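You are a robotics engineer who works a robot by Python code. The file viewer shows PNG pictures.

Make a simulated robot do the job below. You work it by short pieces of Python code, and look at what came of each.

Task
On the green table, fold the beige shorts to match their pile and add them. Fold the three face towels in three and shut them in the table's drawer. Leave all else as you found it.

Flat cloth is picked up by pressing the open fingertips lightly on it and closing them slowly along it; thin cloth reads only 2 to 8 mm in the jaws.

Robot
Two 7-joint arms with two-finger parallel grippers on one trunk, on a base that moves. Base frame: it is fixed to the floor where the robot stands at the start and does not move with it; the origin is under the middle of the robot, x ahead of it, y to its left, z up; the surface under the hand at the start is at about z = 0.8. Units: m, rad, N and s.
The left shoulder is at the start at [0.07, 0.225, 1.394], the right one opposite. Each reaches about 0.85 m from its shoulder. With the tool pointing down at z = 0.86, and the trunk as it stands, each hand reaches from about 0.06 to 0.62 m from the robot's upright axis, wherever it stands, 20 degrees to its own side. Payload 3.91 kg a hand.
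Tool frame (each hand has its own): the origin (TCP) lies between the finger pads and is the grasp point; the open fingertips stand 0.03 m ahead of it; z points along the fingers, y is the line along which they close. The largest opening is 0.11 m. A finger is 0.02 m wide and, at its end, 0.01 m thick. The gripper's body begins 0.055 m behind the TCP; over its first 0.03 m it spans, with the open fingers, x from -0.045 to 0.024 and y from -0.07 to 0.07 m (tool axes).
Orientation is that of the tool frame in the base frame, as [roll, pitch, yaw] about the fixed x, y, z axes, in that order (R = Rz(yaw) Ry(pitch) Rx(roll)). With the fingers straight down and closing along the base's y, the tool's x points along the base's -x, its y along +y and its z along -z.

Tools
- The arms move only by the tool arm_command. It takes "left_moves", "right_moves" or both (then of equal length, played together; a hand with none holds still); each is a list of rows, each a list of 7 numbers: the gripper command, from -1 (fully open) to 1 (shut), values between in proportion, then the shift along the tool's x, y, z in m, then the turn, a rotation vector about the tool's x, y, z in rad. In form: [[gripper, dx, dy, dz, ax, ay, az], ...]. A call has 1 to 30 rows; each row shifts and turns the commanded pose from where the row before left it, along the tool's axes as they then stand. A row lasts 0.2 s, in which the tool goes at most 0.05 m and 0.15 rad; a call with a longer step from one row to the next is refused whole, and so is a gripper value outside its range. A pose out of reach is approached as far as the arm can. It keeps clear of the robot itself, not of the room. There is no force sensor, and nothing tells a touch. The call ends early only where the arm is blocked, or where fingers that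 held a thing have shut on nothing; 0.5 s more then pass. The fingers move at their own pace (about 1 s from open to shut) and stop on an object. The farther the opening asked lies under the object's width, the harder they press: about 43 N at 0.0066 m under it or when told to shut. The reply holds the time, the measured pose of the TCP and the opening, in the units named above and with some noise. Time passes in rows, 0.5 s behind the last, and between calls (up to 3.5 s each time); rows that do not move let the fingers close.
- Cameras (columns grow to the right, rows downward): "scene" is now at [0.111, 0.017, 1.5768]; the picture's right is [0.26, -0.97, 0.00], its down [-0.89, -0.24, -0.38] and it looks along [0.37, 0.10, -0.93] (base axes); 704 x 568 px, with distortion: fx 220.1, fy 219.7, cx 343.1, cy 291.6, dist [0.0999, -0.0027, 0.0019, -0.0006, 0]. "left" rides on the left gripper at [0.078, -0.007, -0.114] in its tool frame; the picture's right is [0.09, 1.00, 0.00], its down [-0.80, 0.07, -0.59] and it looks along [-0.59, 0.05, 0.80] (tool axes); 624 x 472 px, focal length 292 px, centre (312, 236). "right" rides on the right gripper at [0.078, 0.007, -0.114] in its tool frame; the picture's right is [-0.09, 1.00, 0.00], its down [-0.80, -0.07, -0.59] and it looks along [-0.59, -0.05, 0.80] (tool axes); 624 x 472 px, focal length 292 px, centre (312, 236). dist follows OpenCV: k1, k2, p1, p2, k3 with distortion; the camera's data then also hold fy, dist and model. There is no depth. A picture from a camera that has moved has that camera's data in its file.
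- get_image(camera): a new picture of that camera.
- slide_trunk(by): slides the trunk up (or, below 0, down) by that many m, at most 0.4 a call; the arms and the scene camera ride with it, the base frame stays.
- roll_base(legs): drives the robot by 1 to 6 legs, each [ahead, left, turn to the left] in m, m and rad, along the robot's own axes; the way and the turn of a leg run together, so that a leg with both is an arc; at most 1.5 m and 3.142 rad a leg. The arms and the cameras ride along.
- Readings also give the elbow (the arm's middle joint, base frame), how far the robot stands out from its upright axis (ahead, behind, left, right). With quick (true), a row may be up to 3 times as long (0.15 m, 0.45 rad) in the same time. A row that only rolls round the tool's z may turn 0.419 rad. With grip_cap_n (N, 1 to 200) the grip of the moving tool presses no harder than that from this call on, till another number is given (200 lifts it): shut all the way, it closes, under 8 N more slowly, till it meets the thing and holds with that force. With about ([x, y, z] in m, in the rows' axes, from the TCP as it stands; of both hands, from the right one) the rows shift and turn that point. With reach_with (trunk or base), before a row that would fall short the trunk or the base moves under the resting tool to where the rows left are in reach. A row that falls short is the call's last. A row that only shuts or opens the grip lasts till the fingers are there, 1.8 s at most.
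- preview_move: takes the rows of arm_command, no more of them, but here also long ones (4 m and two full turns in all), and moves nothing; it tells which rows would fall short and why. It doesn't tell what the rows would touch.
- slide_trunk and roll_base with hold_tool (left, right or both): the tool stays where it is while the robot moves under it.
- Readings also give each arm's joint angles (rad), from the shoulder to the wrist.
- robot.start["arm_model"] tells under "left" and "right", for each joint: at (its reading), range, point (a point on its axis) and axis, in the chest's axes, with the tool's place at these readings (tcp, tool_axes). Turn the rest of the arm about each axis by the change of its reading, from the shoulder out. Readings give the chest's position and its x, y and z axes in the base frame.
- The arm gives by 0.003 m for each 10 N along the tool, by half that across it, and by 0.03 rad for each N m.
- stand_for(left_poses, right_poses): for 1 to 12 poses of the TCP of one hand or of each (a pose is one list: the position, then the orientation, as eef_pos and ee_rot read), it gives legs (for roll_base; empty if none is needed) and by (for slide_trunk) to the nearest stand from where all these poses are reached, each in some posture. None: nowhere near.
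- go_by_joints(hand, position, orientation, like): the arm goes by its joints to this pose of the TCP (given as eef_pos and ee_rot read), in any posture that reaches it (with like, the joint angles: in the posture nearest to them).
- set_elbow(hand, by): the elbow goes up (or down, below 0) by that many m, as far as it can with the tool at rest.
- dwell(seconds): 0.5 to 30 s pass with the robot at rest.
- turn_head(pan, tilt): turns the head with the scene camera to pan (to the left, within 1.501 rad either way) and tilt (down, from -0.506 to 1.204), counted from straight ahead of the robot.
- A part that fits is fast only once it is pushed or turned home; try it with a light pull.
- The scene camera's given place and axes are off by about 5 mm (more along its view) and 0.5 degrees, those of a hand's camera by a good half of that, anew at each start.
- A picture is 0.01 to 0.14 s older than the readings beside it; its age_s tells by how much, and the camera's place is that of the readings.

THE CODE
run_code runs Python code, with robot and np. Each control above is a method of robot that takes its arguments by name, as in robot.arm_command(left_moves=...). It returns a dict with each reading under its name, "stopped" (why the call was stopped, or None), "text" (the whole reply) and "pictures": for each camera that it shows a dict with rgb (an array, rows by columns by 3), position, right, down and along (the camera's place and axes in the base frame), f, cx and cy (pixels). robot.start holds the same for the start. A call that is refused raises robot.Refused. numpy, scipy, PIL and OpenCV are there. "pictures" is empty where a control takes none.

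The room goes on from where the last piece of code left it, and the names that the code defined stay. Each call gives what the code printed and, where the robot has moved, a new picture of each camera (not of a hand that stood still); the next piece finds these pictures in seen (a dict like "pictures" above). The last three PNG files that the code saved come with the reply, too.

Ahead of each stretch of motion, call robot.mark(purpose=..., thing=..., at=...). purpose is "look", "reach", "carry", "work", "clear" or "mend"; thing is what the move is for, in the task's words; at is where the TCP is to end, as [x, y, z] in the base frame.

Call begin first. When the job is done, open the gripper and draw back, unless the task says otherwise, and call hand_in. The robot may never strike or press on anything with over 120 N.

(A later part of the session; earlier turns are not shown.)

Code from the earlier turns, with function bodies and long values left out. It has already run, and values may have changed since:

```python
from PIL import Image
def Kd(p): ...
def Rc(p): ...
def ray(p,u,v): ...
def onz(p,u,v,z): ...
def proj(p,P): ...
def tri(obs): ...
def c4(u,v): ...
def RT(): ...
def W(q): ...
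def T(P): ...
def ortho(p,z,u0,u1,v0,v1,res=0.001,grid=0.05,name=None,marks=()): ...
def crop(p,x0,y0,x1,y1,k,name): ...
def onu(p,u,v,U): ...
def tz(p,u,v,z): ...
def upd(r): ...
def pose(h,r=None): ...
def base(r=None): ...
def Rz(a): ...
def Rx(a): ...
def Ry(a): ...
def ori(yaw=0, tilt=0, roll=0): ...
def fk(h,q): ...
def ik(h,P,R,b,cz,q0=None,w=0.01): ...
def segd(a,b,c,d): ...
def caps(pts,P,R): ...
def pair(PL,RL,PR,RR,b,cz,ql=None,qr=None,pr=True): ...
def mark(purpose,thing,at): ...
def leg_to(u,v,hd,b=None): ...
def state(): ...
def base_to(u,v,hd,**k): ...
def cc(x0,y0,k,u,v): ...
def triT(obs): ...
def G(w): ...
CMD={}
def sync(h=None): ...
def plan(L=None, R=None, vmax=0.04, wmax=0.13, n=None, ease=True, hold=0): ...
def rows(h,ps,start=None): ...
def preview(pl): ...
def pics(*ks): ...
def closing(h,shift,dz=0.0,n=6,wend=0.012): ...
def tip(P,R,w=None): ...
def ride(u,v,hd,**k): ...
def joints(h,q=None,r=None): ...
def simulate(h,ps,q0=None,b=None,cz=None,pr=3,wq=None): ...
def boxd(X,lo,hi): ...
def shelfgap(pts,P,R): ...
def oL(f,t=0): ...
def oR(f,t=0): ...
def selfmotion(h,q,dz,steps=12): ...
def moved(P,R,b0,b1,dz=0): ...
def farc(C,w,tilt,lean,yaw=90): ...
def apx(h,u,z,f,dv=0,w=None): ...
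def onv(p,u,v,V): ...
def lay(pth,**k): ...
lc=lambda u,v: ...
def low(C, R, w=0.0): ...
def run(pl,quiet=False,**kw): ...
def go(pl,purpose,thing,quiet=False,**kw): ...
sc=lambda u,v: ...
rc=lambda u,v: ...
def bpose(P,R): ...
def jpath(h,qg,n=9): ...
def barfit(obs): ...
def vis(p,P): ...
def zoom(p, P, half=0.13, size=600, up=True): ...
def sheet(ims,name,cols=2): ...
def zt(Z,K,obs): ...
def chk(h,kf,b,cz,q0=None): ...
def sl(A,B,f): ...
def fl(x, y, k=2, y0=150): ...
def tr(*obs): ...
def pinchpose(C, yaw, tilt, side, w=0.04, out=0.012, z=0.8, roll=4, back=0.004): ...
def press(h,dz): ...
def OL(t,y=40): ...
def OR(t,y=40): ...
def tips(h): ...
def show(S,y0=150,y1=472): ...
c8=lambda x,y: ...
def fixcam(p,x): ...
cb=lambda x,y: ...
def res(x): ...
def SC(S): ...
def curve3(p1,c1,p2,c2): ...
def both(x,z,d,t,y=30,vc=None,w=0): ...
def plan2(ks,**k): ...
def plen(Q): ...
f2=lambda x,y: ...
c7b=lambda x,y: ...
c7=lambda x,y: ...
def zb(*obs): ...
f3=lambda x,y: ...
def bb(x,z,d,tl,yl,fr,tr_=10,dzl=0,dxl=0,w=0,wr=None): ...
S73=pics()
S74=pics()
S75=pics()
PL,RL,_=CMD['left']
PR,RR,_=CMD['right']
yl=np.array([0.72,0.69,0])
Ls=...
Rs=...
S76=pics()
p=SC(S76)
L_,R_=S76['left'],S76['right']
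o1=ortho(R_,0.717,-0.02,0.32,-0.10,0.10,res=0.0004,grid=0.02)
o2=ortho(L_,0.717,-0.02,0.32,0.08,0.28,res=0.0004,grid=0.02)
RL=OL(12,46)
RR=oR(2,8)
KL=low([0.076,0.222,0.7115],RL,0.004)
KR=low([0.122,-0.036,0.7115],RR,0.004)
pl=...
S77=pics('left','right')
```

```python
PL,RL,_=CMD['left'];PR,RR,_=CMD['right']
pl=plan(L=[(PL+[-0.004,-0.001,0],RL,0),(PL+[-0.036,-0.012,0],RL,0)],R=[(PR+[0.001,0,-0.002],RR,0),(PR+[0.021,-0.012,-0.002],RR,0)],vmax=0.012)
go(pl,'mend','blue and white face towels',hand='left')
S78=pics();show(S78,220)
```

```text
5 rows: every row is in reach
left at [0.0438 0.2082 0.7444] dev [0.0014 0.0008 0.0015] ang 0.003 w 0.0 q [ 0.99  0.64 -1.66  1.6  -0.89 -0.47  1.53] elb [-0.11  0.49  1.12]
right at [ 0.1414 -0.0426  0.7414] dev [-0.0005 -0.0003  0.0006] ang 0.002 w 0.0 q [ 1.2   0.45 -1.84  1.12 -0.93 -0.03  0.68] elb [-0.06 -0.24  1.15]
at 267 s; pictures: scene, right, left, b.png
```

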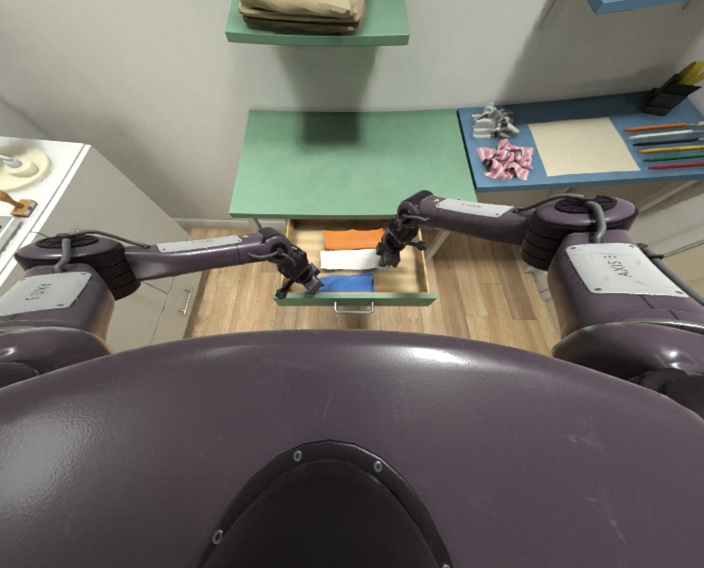

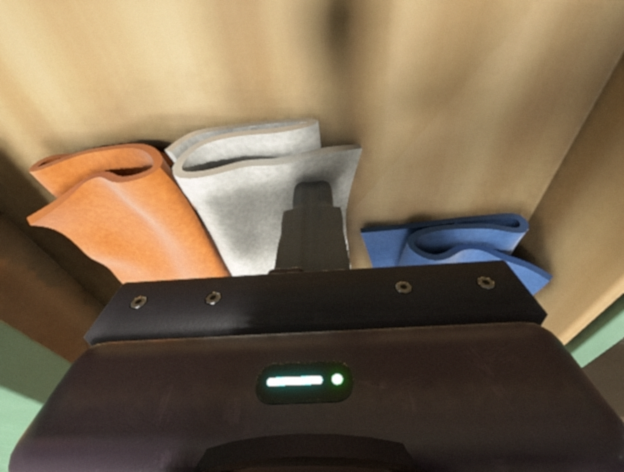

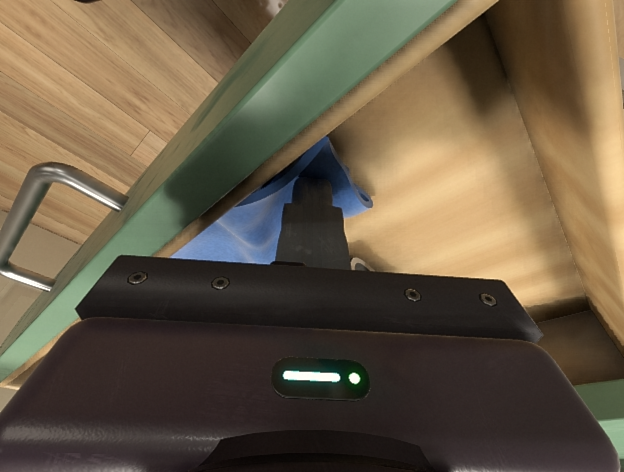

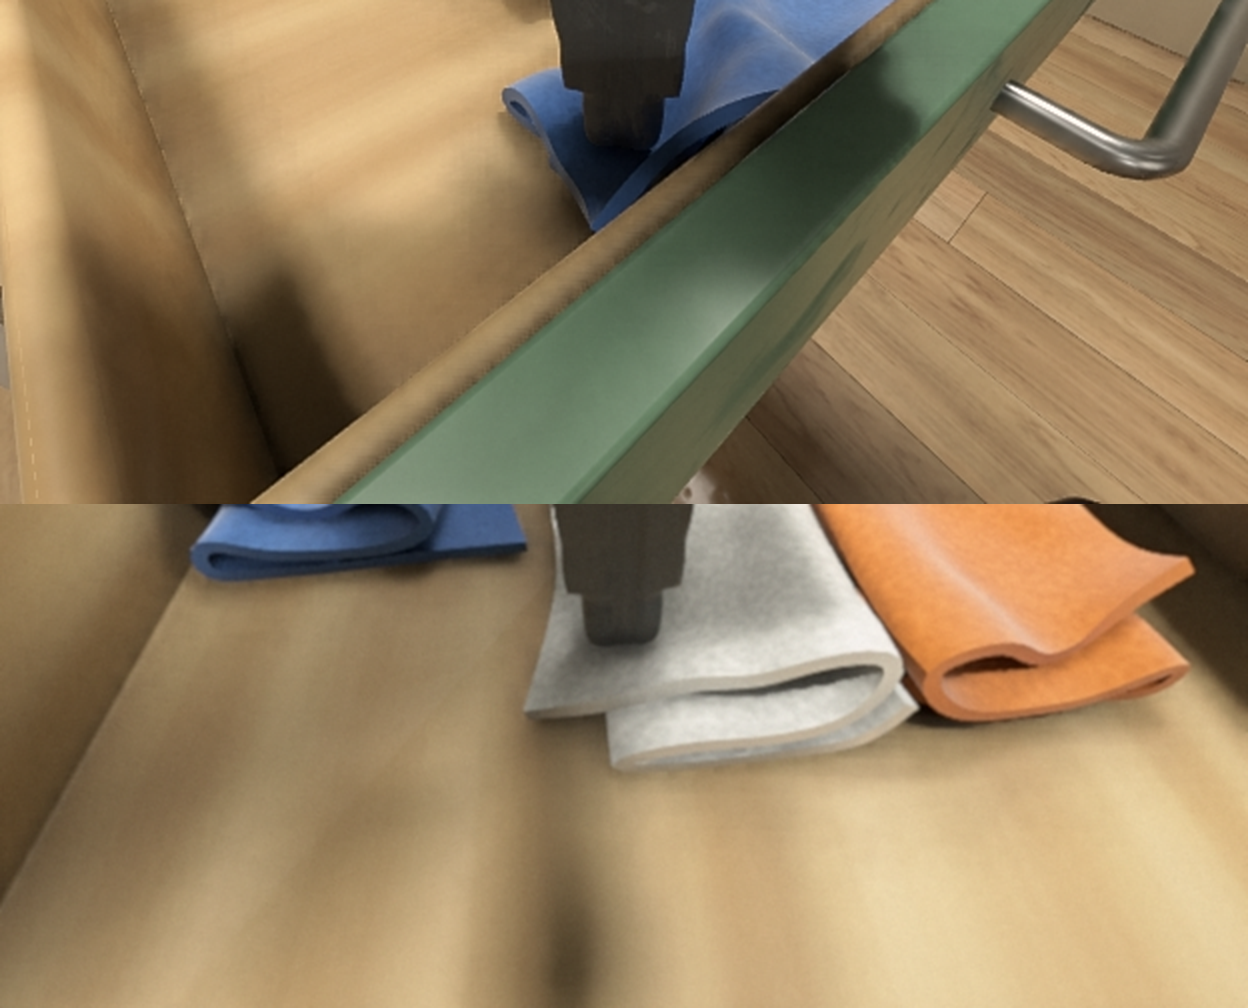

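```python
PL,RL,_=CMD['left'];PR,RR,_=CMD['right']
pl=plan(L=[(PL+[0,0,0.006],RL,0),(PL+[0.012,0.008,0.03],RL,0.02),(PL+[0.03,0.02,0.06],RL,0.035)],R=[(PR+[-0.010,0.004,0],RR,0),(PR+[-0.012,0.004,0.012],RR,0.01),(PR+[-0.03,0.0,0.05],RR,0.03)],vmax=0.02)
go(pl,'mend','blue and white face towels',hand='left')
S79=pics();show(S79,220);crop(S79['scene'],255,170,425,330,7,'a.png')
```

```text
6 rows: every row is in reach
left at [0.0739 0.2269 0.8044] dev [ 0.0015 -0.0005  0.0015] ang 0.004 w 0.0333 q [ 1.09  0.7  -1.58  1.66 -1.05 -0.4   1.58] elb [-0.11  0.51  1.14]
right at [ 0.1114 -0.0436  0.7907] dev [-0.0005 -0.0014 -0.0001] ang 0.002 w 0.031 q [ 1.28  0.59 -1.82  1.42 -1.   -0.1   0.8 ] elb [-0.07 -0.28  1.18]
at 269 s; pictures: scene, right, left, b.png, a.png
```

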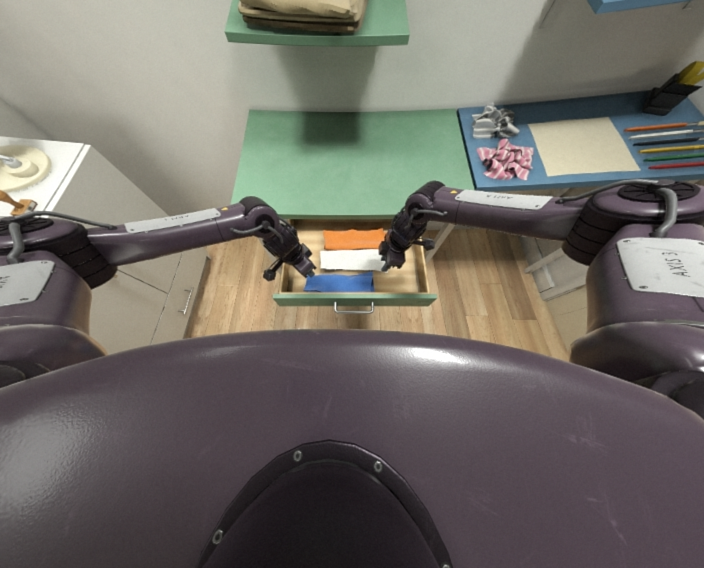

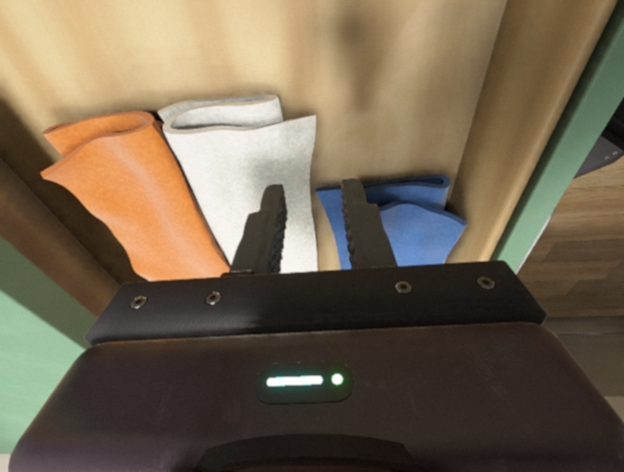

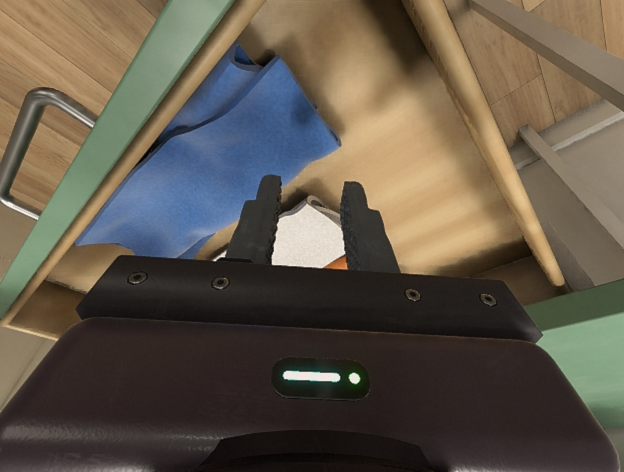

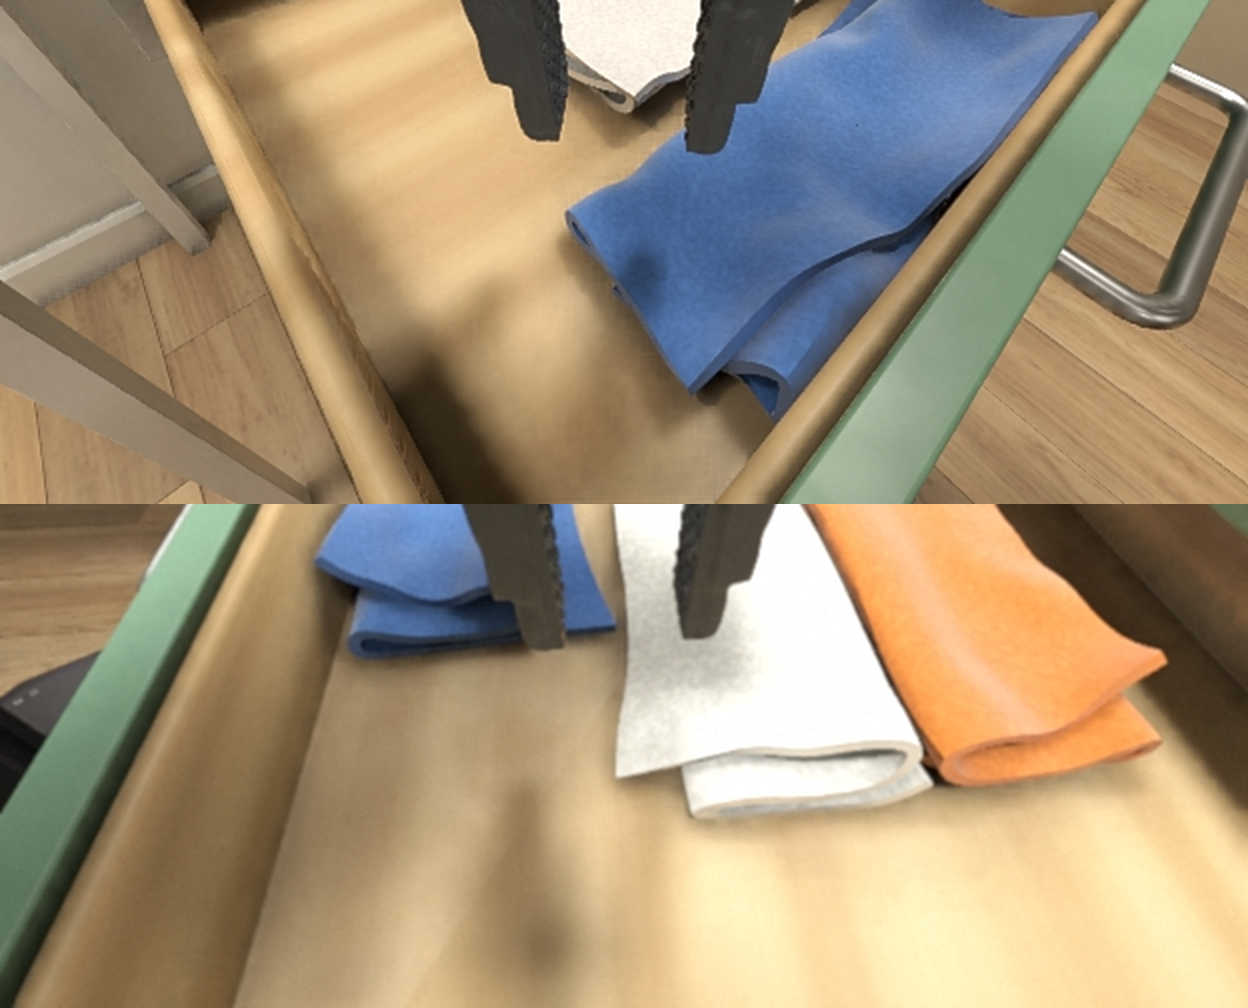

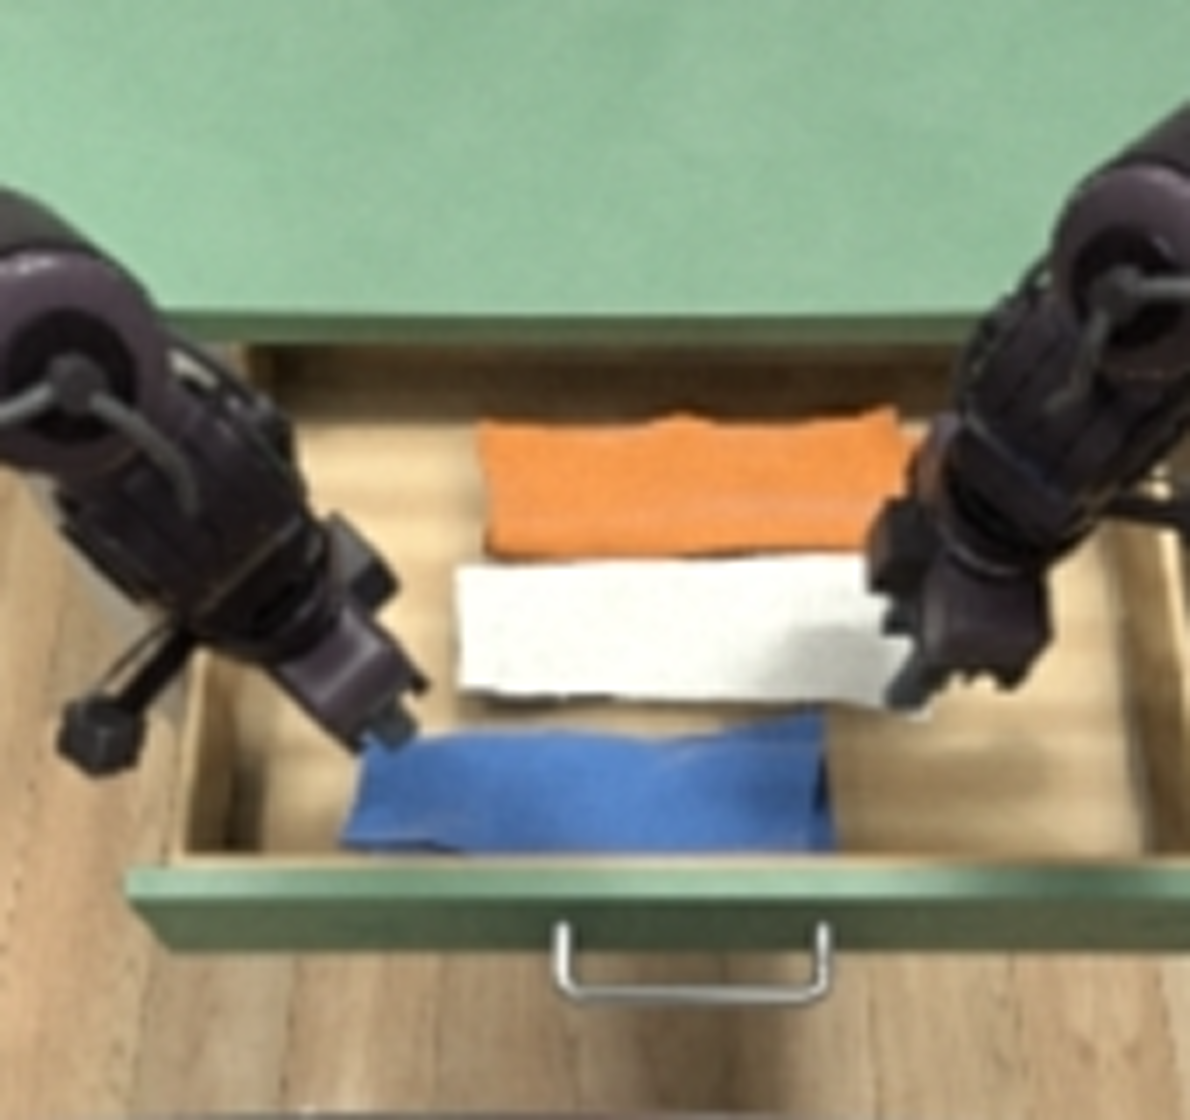

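```python
p=SC(S79);L_,R_=S79['left'],S79['right']
print('blue top L',tr((L_,*f2(692,392)),(p,*c7(342,840))),'fold2 L',tr((L_,*f2(567,213)),(p,*c7(368,738))),'free L',tz(L_,*f2(613,289),0.704).round(3))
print('apex1 L',tz(L_,*f2(775,415),0.705).round(3),'loop top',onv(L_,*f2(745,362),0.228).round(3))
print('blue top R',tr((R_,*f2(316,562)),(L_,*f2(1096,14))),'free R',tz(R_,*f2(617,627),0.704).round(3),'apex1 R',tz(R_,*f2(348,645),0.71).round(3))
print('white top R',tz(R_,*f2(617,777),0.718).round(3),'apex1 R',tz(R_,*f2(690,808),0.708).round(3),'fold2 R',tz(R_,*f2(920,752),0.72).round(3),'free R',tz(R_,*f2(933,783),0.707).round(3))
print('orange top R',tr((R_,*f2(1167,658)),(p,*c7(893,408))),'apex1',tz(R_,*f2(1162,742),0.708).round(3),'fold2',tz(R_,*f2(942,770),0.714).round(3))
ortho(p,0.717,-0.02,0.32,-0.12,0.30,res=0.0004,grid=0.02,name='b.png')
Image.fromarray(np.hstack([zoom(L_,[0.13,0.19,0.712],0.035)[0],zoom(L_,[0.045,0.225,0.712],0.06)[0]])).save('a.png')
```

```text
blue top L (array([0.0252, 0.2442, 0.727 ]), array([0.0008, 0.0008])) fold2 L (array([0.0892, 0.2362, 0.7207]), array([0.0015, 0.0015])) free L [0.067 0.236 0.704]
apex1 L [0.008 0.224 0.705] loop top [0.02  0.228 0.726]
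blue top R (array([0.0102, 0.0072, 0.7383]), array([0.0005, 0.0005])) free R [ 0.116 -0.003  0.704] apex1 R [ 0.017 -0.009  0.71 ]
white top R [ 0.11  -0.067  0.718] apex1 R [ 0.132 -0.074  0.708] fold2 R [ 0.203 -0.068  0.72 ] free R [ 0.21  -0.073  0.707]
orange top R (array([ 0.2902, -0.0502,  0.7349]), array([0.0014, 0.0014])) apex1 [ 0.294 -0.066  0.708] fold2 [ 0.211 -0.072  0.714]
at 269 s; pictures: b.png, a.png
```

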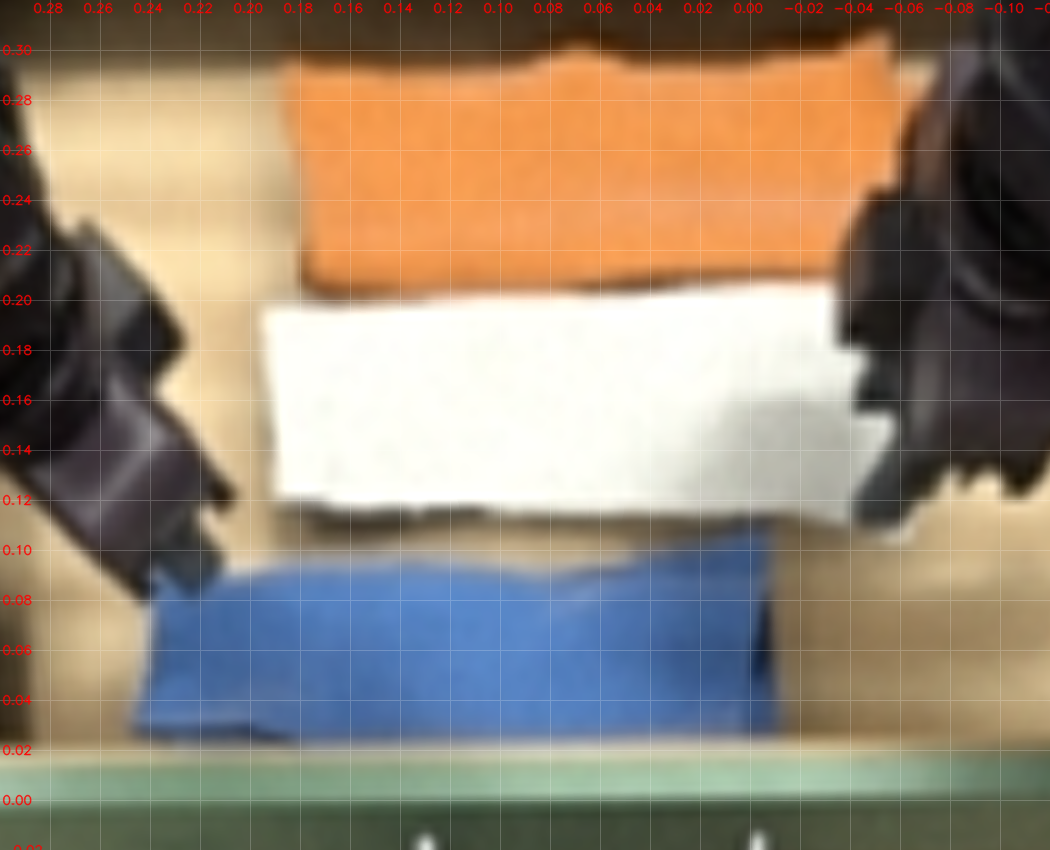

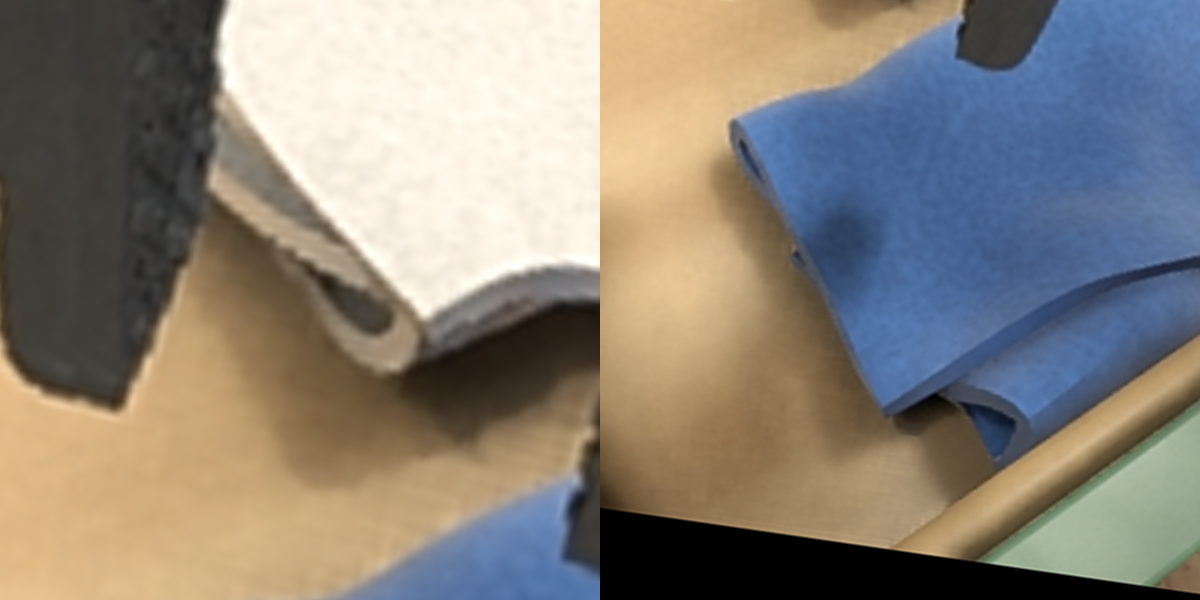

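```python
K=tip([0.165,0.222,0.764],ori(-90,42),0.06)
pl=plan(L=[tip([0.12,0.222,0.778],sl(CMD['left'][1],K[1],.5),0.05),K],vmax=0.035)
go(pl,'look','white face towel')
S80=pics('left');show(S80,220)
Image.fromarray(zoom(S80['left'],[0.16,0.19,0.712],0.06,1000)[0]).save('a.png')
```

```text
9 rows: every row is in reach
left at [0.1667 0.2425 0.7877] dev [0.0017 0.0005 0.0014] ang 0.003 w 0.0602 q [ 1.13  0.59 -1.69  1.   -0.75  0.56  0.47] elb [-0.09  0.48  1.14]
at 271 s; pictures: scene, left, b.png, a.png
```

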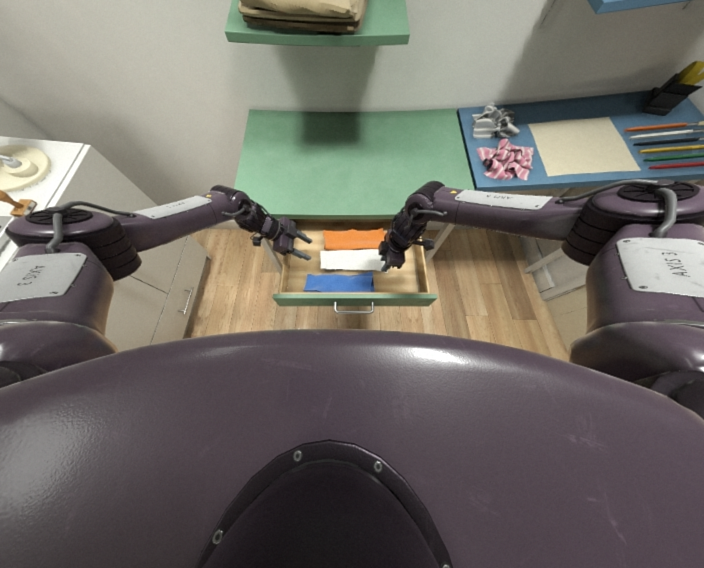

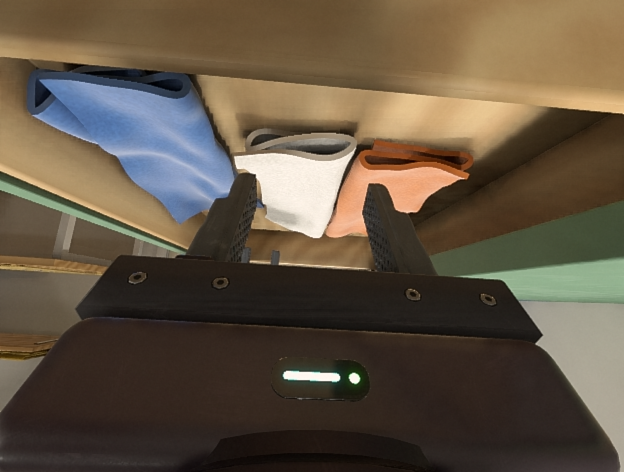

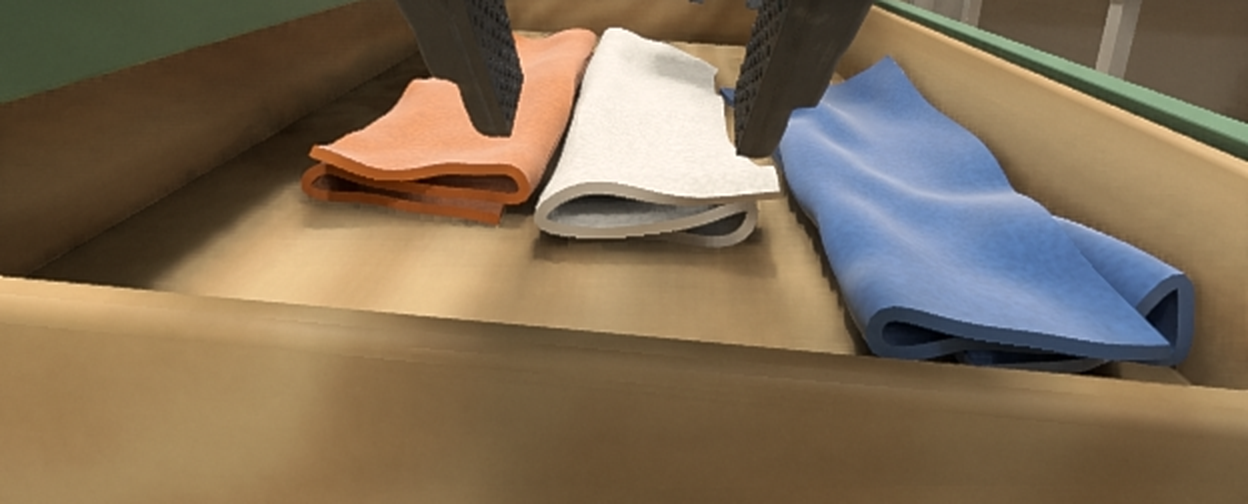

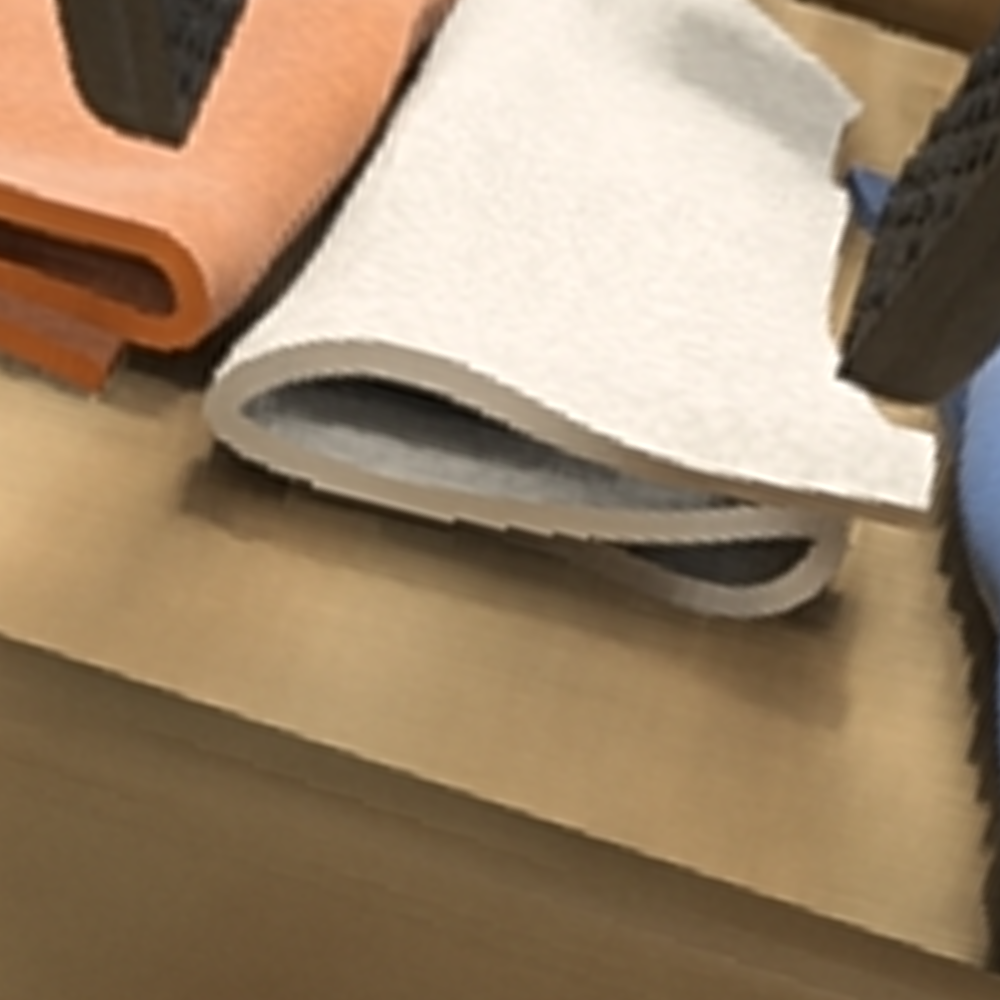

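```python
Za=zoom(S79['left'],[0.13,0.19,0.712],0.035);Zb=zoom(S80['left'],[0.16,0.19,0.712],0.06,1000)
l2b=[Zb[1](*a) for a in [(835,530),(780,520),(700,527),(620,527),(520,515),(420,492),(320,470),(240,435)]]
print('layer 2 edge',curve3(S79['left'],[Za[1](*a) for a in [(370,282),(320,248),(270,210),(220,178)]],S80['left'],l2b).round(4))
l1b=[Zb[1](*a) for a in [(835,545),(800,590),(740,603),(680,588),(620,565),(570,548)]]
print('layer 1 edge',curve3(S79['left'],[Za[1](*a) for a in [(405,340),(375,358),(340,325),(305,280)]],S80['left'],l1b).round(4))
print('shadow',[tz(S80['left'],*Zb[1](*a),0.70).round(3) for a in [(185,510),(400,560),(600,615),(830,720)]])
print('layer2 at v=.194',[onv(S80['left'],*a,0.194).round(3) for a in l2b])
Image.fromarray(zoom(S80['left'],[0.05,0.235,0.715],0.06,1000)[0]).save('a.png')
```

```text
layer 2 edge [[0.1233 0.186  0.7205 0.    ]
 [0.131  0.188  0.7192 0.    ]
 [0.1431 0.187  0.713  0.    ]
 [0.1502 0.19   0.7127 0.    ]]
layer 1 edge [[0.1203 0.1812 0.7115 0.    ]
 [0.121  0.1843 0.7099 0.0014]
 [0.122  0.1899 0.7163 0.    ]
 [0.1373 0.184  0.7051 0.    ]]
shadow [array([0.195, 0.196, 0.7  ]), array([0.169, 0.191, 0.7  ]), array([0.144, 0.188, 0.7  ]), array([0.113, 0.193, 0.7  ])]
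layer2 at v=.194 [array([0.123, 0.194, 0.725]), array([0.129, 0.194, 0.724]), array([0.137, 0.194, 0.72 ]), array([0.146, 0.194, 0.716]), array([0.157, 0.194, 0.713]), array([0.169, 0.194, 0.712]), array([0.181, 0.194, 0.71 ]), array([0.192, 0.194, 0.711])]
at 271 s; pictures: a.png
```

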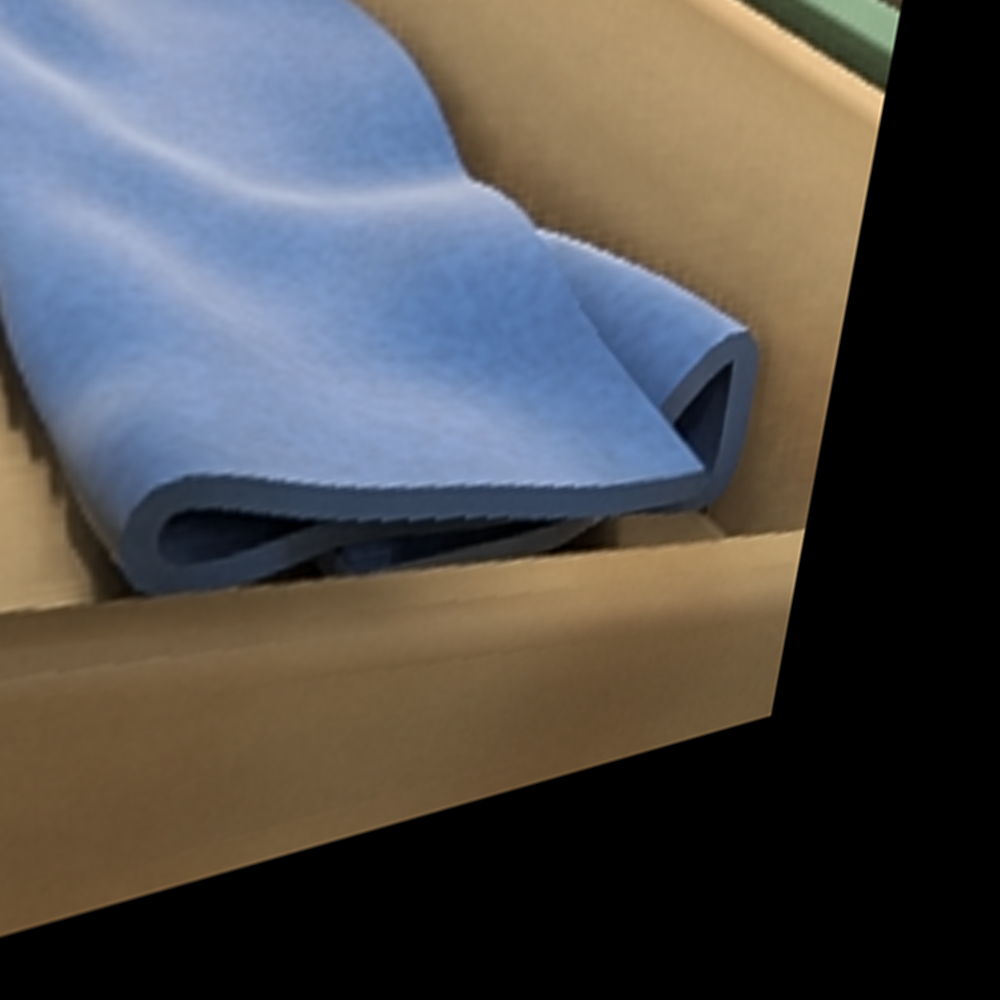

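```python
def front(C,R):
    # pose whose foremost fingertip point (closed jaws) is at C
    pts=[R@np.array([x,y,0.03]) for x in(-0.008,0.008) for y in (-0.009,0.009)]
    m=max(p[0] for p in pts);c=np.mean([p for p in pts if p[0]>m-0.001],0)
    return (np.array(C,float)-c,R,0.0)
K0=front([-0.036,-0.04,0.742],oR(40,0))
RLr=ori(-30,42)
plA=plan(L=[tip([0.15,0.245,0.83],sl(CMD['left'][1],RLr,.25),0.06),tip([0.08,0.30,0.89],sl(CMD['left'][1],RLr,.7),0.06),tip([0.03,0.34,0.90],RLr,0.06),tip([0.02,0.345,0.90],RLr,0.06)],
         R=[tip([0.08,-0.04,0.81],oR(10,6),0.02),tip([-0.02,-0.04,0.82],oR(26,3),0.0),tip([-0.056,-0.04,0.775],oR(36,0),0.0),K0],vmax=0.04)
preview(plA);o=simulate('right',plA['right'],pr=2)
save={h:list(CMD[h]) for h in CMD};CMD['right']=list(K0)
plB=plan(R=[front([0.12,-0.04,0.742],oR(50,0)),front([0.296,-0.04,0.742],oR(60,0))],vmax=0.03)
CMD.update(save)
o=simulate('right',plB['right'],q0=o[-1][0],pr=2)
preview({'right':plA['right']+plB['right']});
```

```text
11 rows: every row is in reach
0 [ 0.1  -0.04  0.81] q [ 1.31  0.63 -1.81  1.5  -1.01 -0.15  0.83] e 0.000 0.00 elb [-0.08 -0.28  1.18] j5 [ 0.09 -0.08  1.07] j6 [ 0.09 -0.07  1.  ] shelf gap 0.414
2 [ 0.06 -0.04  0.84] q [ 1.34  0.77 -1.82  1.83 -1.01 -0.38  0.95] e 0.000 0.00 elb [-0.1  -0.32  1.2 ] j5 [ 0.03 -0.08  1.1 ] j6 [ 0.03 -0.06  1.03] shelf gap 0.464
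4 [ 0.   -0.04  0.85] q [ 1.3   0.88 -1.89  2.11 -0.94 -0.7   1.03] e 0.000 0.00 elb [-0.12 -0.34  1.19] j5 [-0.04 -0.08  1.09] j6 [-0.06 -0.06  1.02] shelf gap 0.532
6 [-0.04 -0.04  0.84] q [ 1.24  0.91 -2.01  2.26 -0.77 -1.02  1.  ] e 0.000 0.00 elb [-0.13 -0.35  1.18] j5 [-0.11 -0.09  1.07] j6 [-0.13 -0.05  1.01] shelf gap 0.589
8 [-0.07 -0.04  0.8 ] q [ 1.41  0.59 -2.52  2.2  -0.3  -1.25  1.03] e 0.000 0.00 elb [-0.07 -0.28  1.2 ] j5 [-0.15 -0.08  1.01] j6 [-0.18 -0.04  0.96] shelf gap 0.618
10 [-0.06 -0.04  0.76] q [ 1.11  0.64 -2.55  2.01  0.68 -1.21  0.11] e 0.000 0.00 elb [-0.1  -0.29  1.13] j5 [-0.2  -0.11  0.93] j6 [-0.18 -0.04  0.9 ] shelf gap 0.650
0 [-0.05 -0.04  0.76] q [ 1.11  0.65 -2.51  1.98  0.64 -1.19  0.11] e 0.000 0.00 elb [-0.11 -0.29  1.13] j5 [-0.18 -0.11  0.93] j6 [-0.17 -0.04  0.9 ] shelf gap 0.637
2 [ 0.01 -0.04  0.76] q [ 1.1   0.68 -2.37  1.88  0.51 -1.12  0.15] e 0.000 0.00 elb [-0.11 -0.3   1.13] j5 [-0.14 -0.11  0.92] j6 [-0.12 -0.04  0.89] shelf gap 0.592
4 [ 0.07 -0.04  0.76] q [ 1.09  0.66 -2.27  1.75  0.41 -1.04  0.19] e 0.000 0.00 elb [-0.11 -0.29  1.13] j5 [-0.1  -0.1   0.92] j6 [-0.08 -0.04  0.88] shelf gap 0.548
6 [ 0.12 -0.04  0.75] q [ 1.08  0.62 -2.2   1.59  0.34 -0.96  0.23] e 0.000 0.00 elb [-0.1  -0.28  1.12] j5 [-0.05 -0.1   0.91] j6 [-0.03 -0.04  0.87] shelf gap 0.504
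8 [ 0.18 -0.04  0.75] q [ 1.07  0.54 -2.15  1.41  0.29 -0.87  0.27] e 0.000 0.00 elb [-0.09 -0.26  1.12] j5 [-0.01 -0.1   0.9 ] j6 [ 0.02 -0.04  0.86] shelf gap 0.462
10 [ 0.23 -0.04  0.75] q [ 1.05  0.45 -2.1   1.18  0.26 -0.76  0.31] e 0.000 0.00 elb [-0.08 -0.23  1.11] j5 [ 0.03 -0.09  0.89] j6 [ 0.07 -0.04  0.85] shelf gap 0.421
12 [ 0.27 -0.04  0.75] q [ 1.03  0.38 -2.08  1.02  0.25 -0.69  0.33] e 0.000 0.00 elb [-0.08 -0.21  1.1 ] j5 [ 0.06 -0.09  0.89] j6 [ 0.1  -0.04  0.84] shelf gap 0.399
24 rows: every row is in reach
at 271 s; pictures: scene
```

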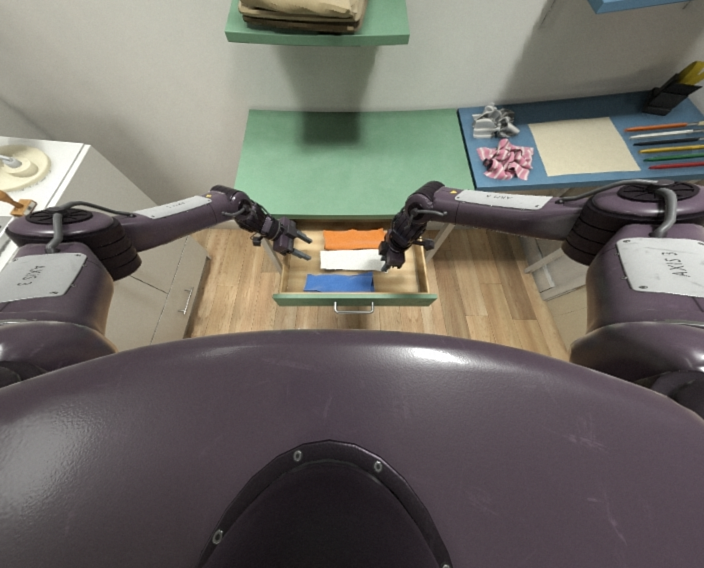

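```python
go(plA,'reach',"the table's drawer")
print(tips('right'))
plB=plan(R=[front([0.12,-0.04,0.742],oR(50,0)),front([0.296,-0.04,0.742],oR(60,0))],vmax=0.03)
go(plB,'work',"the table's drawer")
print(tips('right'))
S81=pics('scene','right');show(S81,120);crop(S81['scene'],215,95,495,255,5,'a.png')
```

```text
11 rows: every row is in reach
left at [0.0034 0.3553 0.9236] dev [0.0008 0.0002 0.0013] ang 0.004 w 0.0602 q [ 0.83  1.66 -1.5   2.34 -0.24 -0.31  1.32] elb [-0.33  0.63  1.26]
right at [-0.0626 -0.0402  0.759 ] dev [-0.0004 -0.0002 -0.0002] ang 0.004 w 0.0 q [ 1.09  0.63 -2.54  2.    0.75 -1.22  0.04] elb [-0.11 -0.29  1.13]
[-0.0433 -0.0403  0.736 ]
13 rows: every row is in reach
right at [ 0.2626 -0.0378  0.7482] dev [-0.0029  0.0022 -0.001 ] ang 0.008 w 0.0 q [ 0.94  0.41 -1.91  1.04  0.3  -0.66  0.13] elb [-0.1  -0.23  1.08]
[ 0.2885 -0.0376  0.7331]
at 278 s; pictures: scene, right, left, b.png, a.png
```

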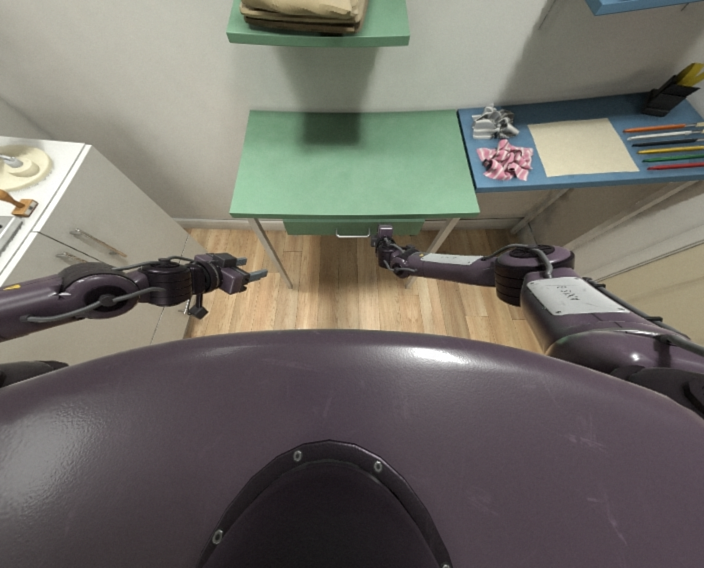

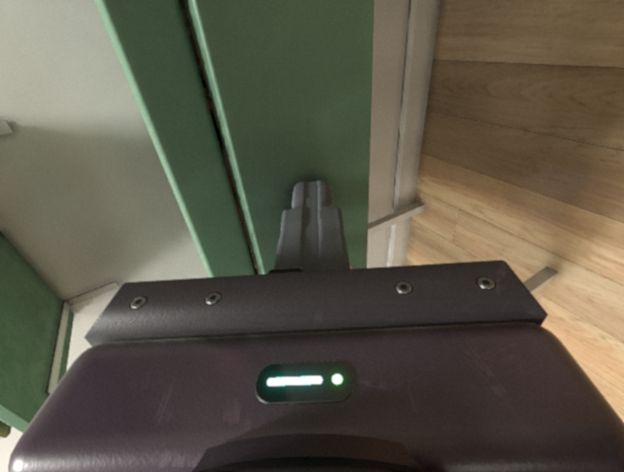

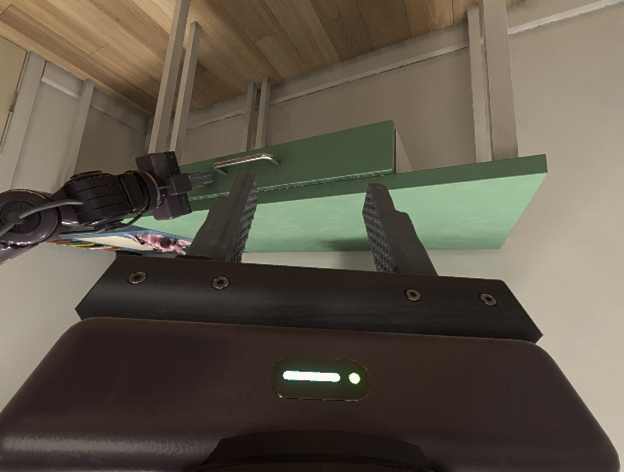

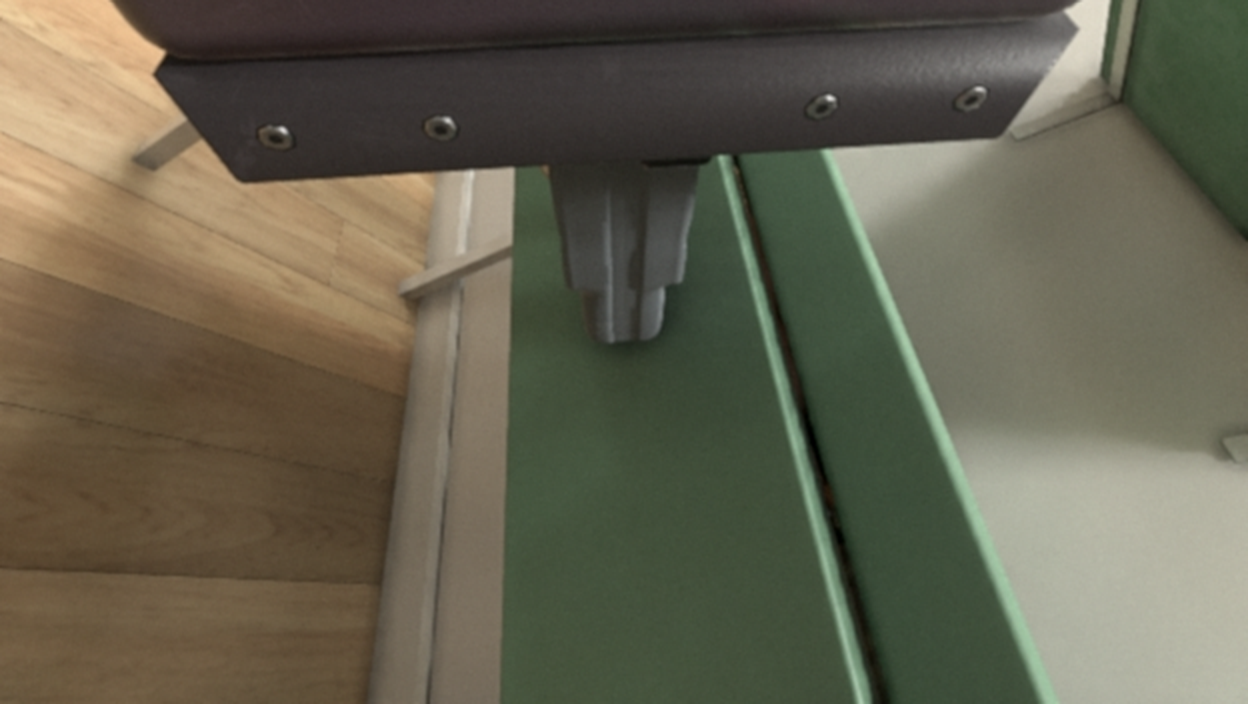

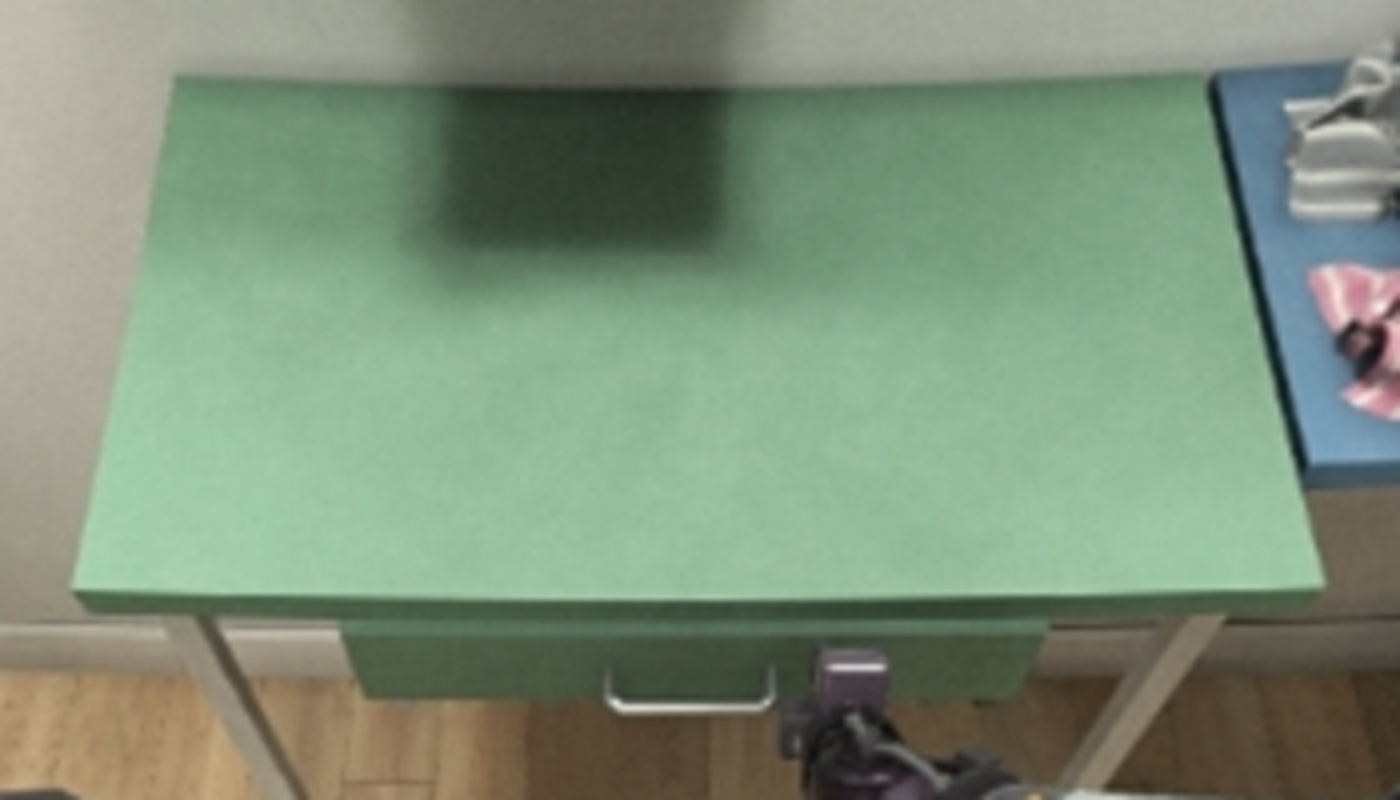

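```python
mark('work',"the table's drawer",CMD['right'][0]+[0.013,0,0])
for step in (0.012,0.006,0.005,0.005):
    P,R,w=CMD['right'];p0=pose('right')[0]
    r=run({'right':[(P+[step,0,0],R,0)]},quiet=True)
    d=pose('right')[0]-CMD['right'][0];print(tips('right').round(4),'moved %.4f of %.3f'%((pose('right')[0]-p0)[0],step),d.round(4))
    if d[0]<-0.0052: break
S82=pics('scene','right','left');show(S82,120)
```

```text
[ 0.2985 -0.0378  0.733 ] moved 0.0100 of 0.012 [-0.0049  0.002  -0.0011]
[ 0.2986 -0.0378  0.7331] moved 0.0001 of 0.006 [-0.0108  0.002  -0.001 ]
at 279 s; pictures: scene, right, b.png
```

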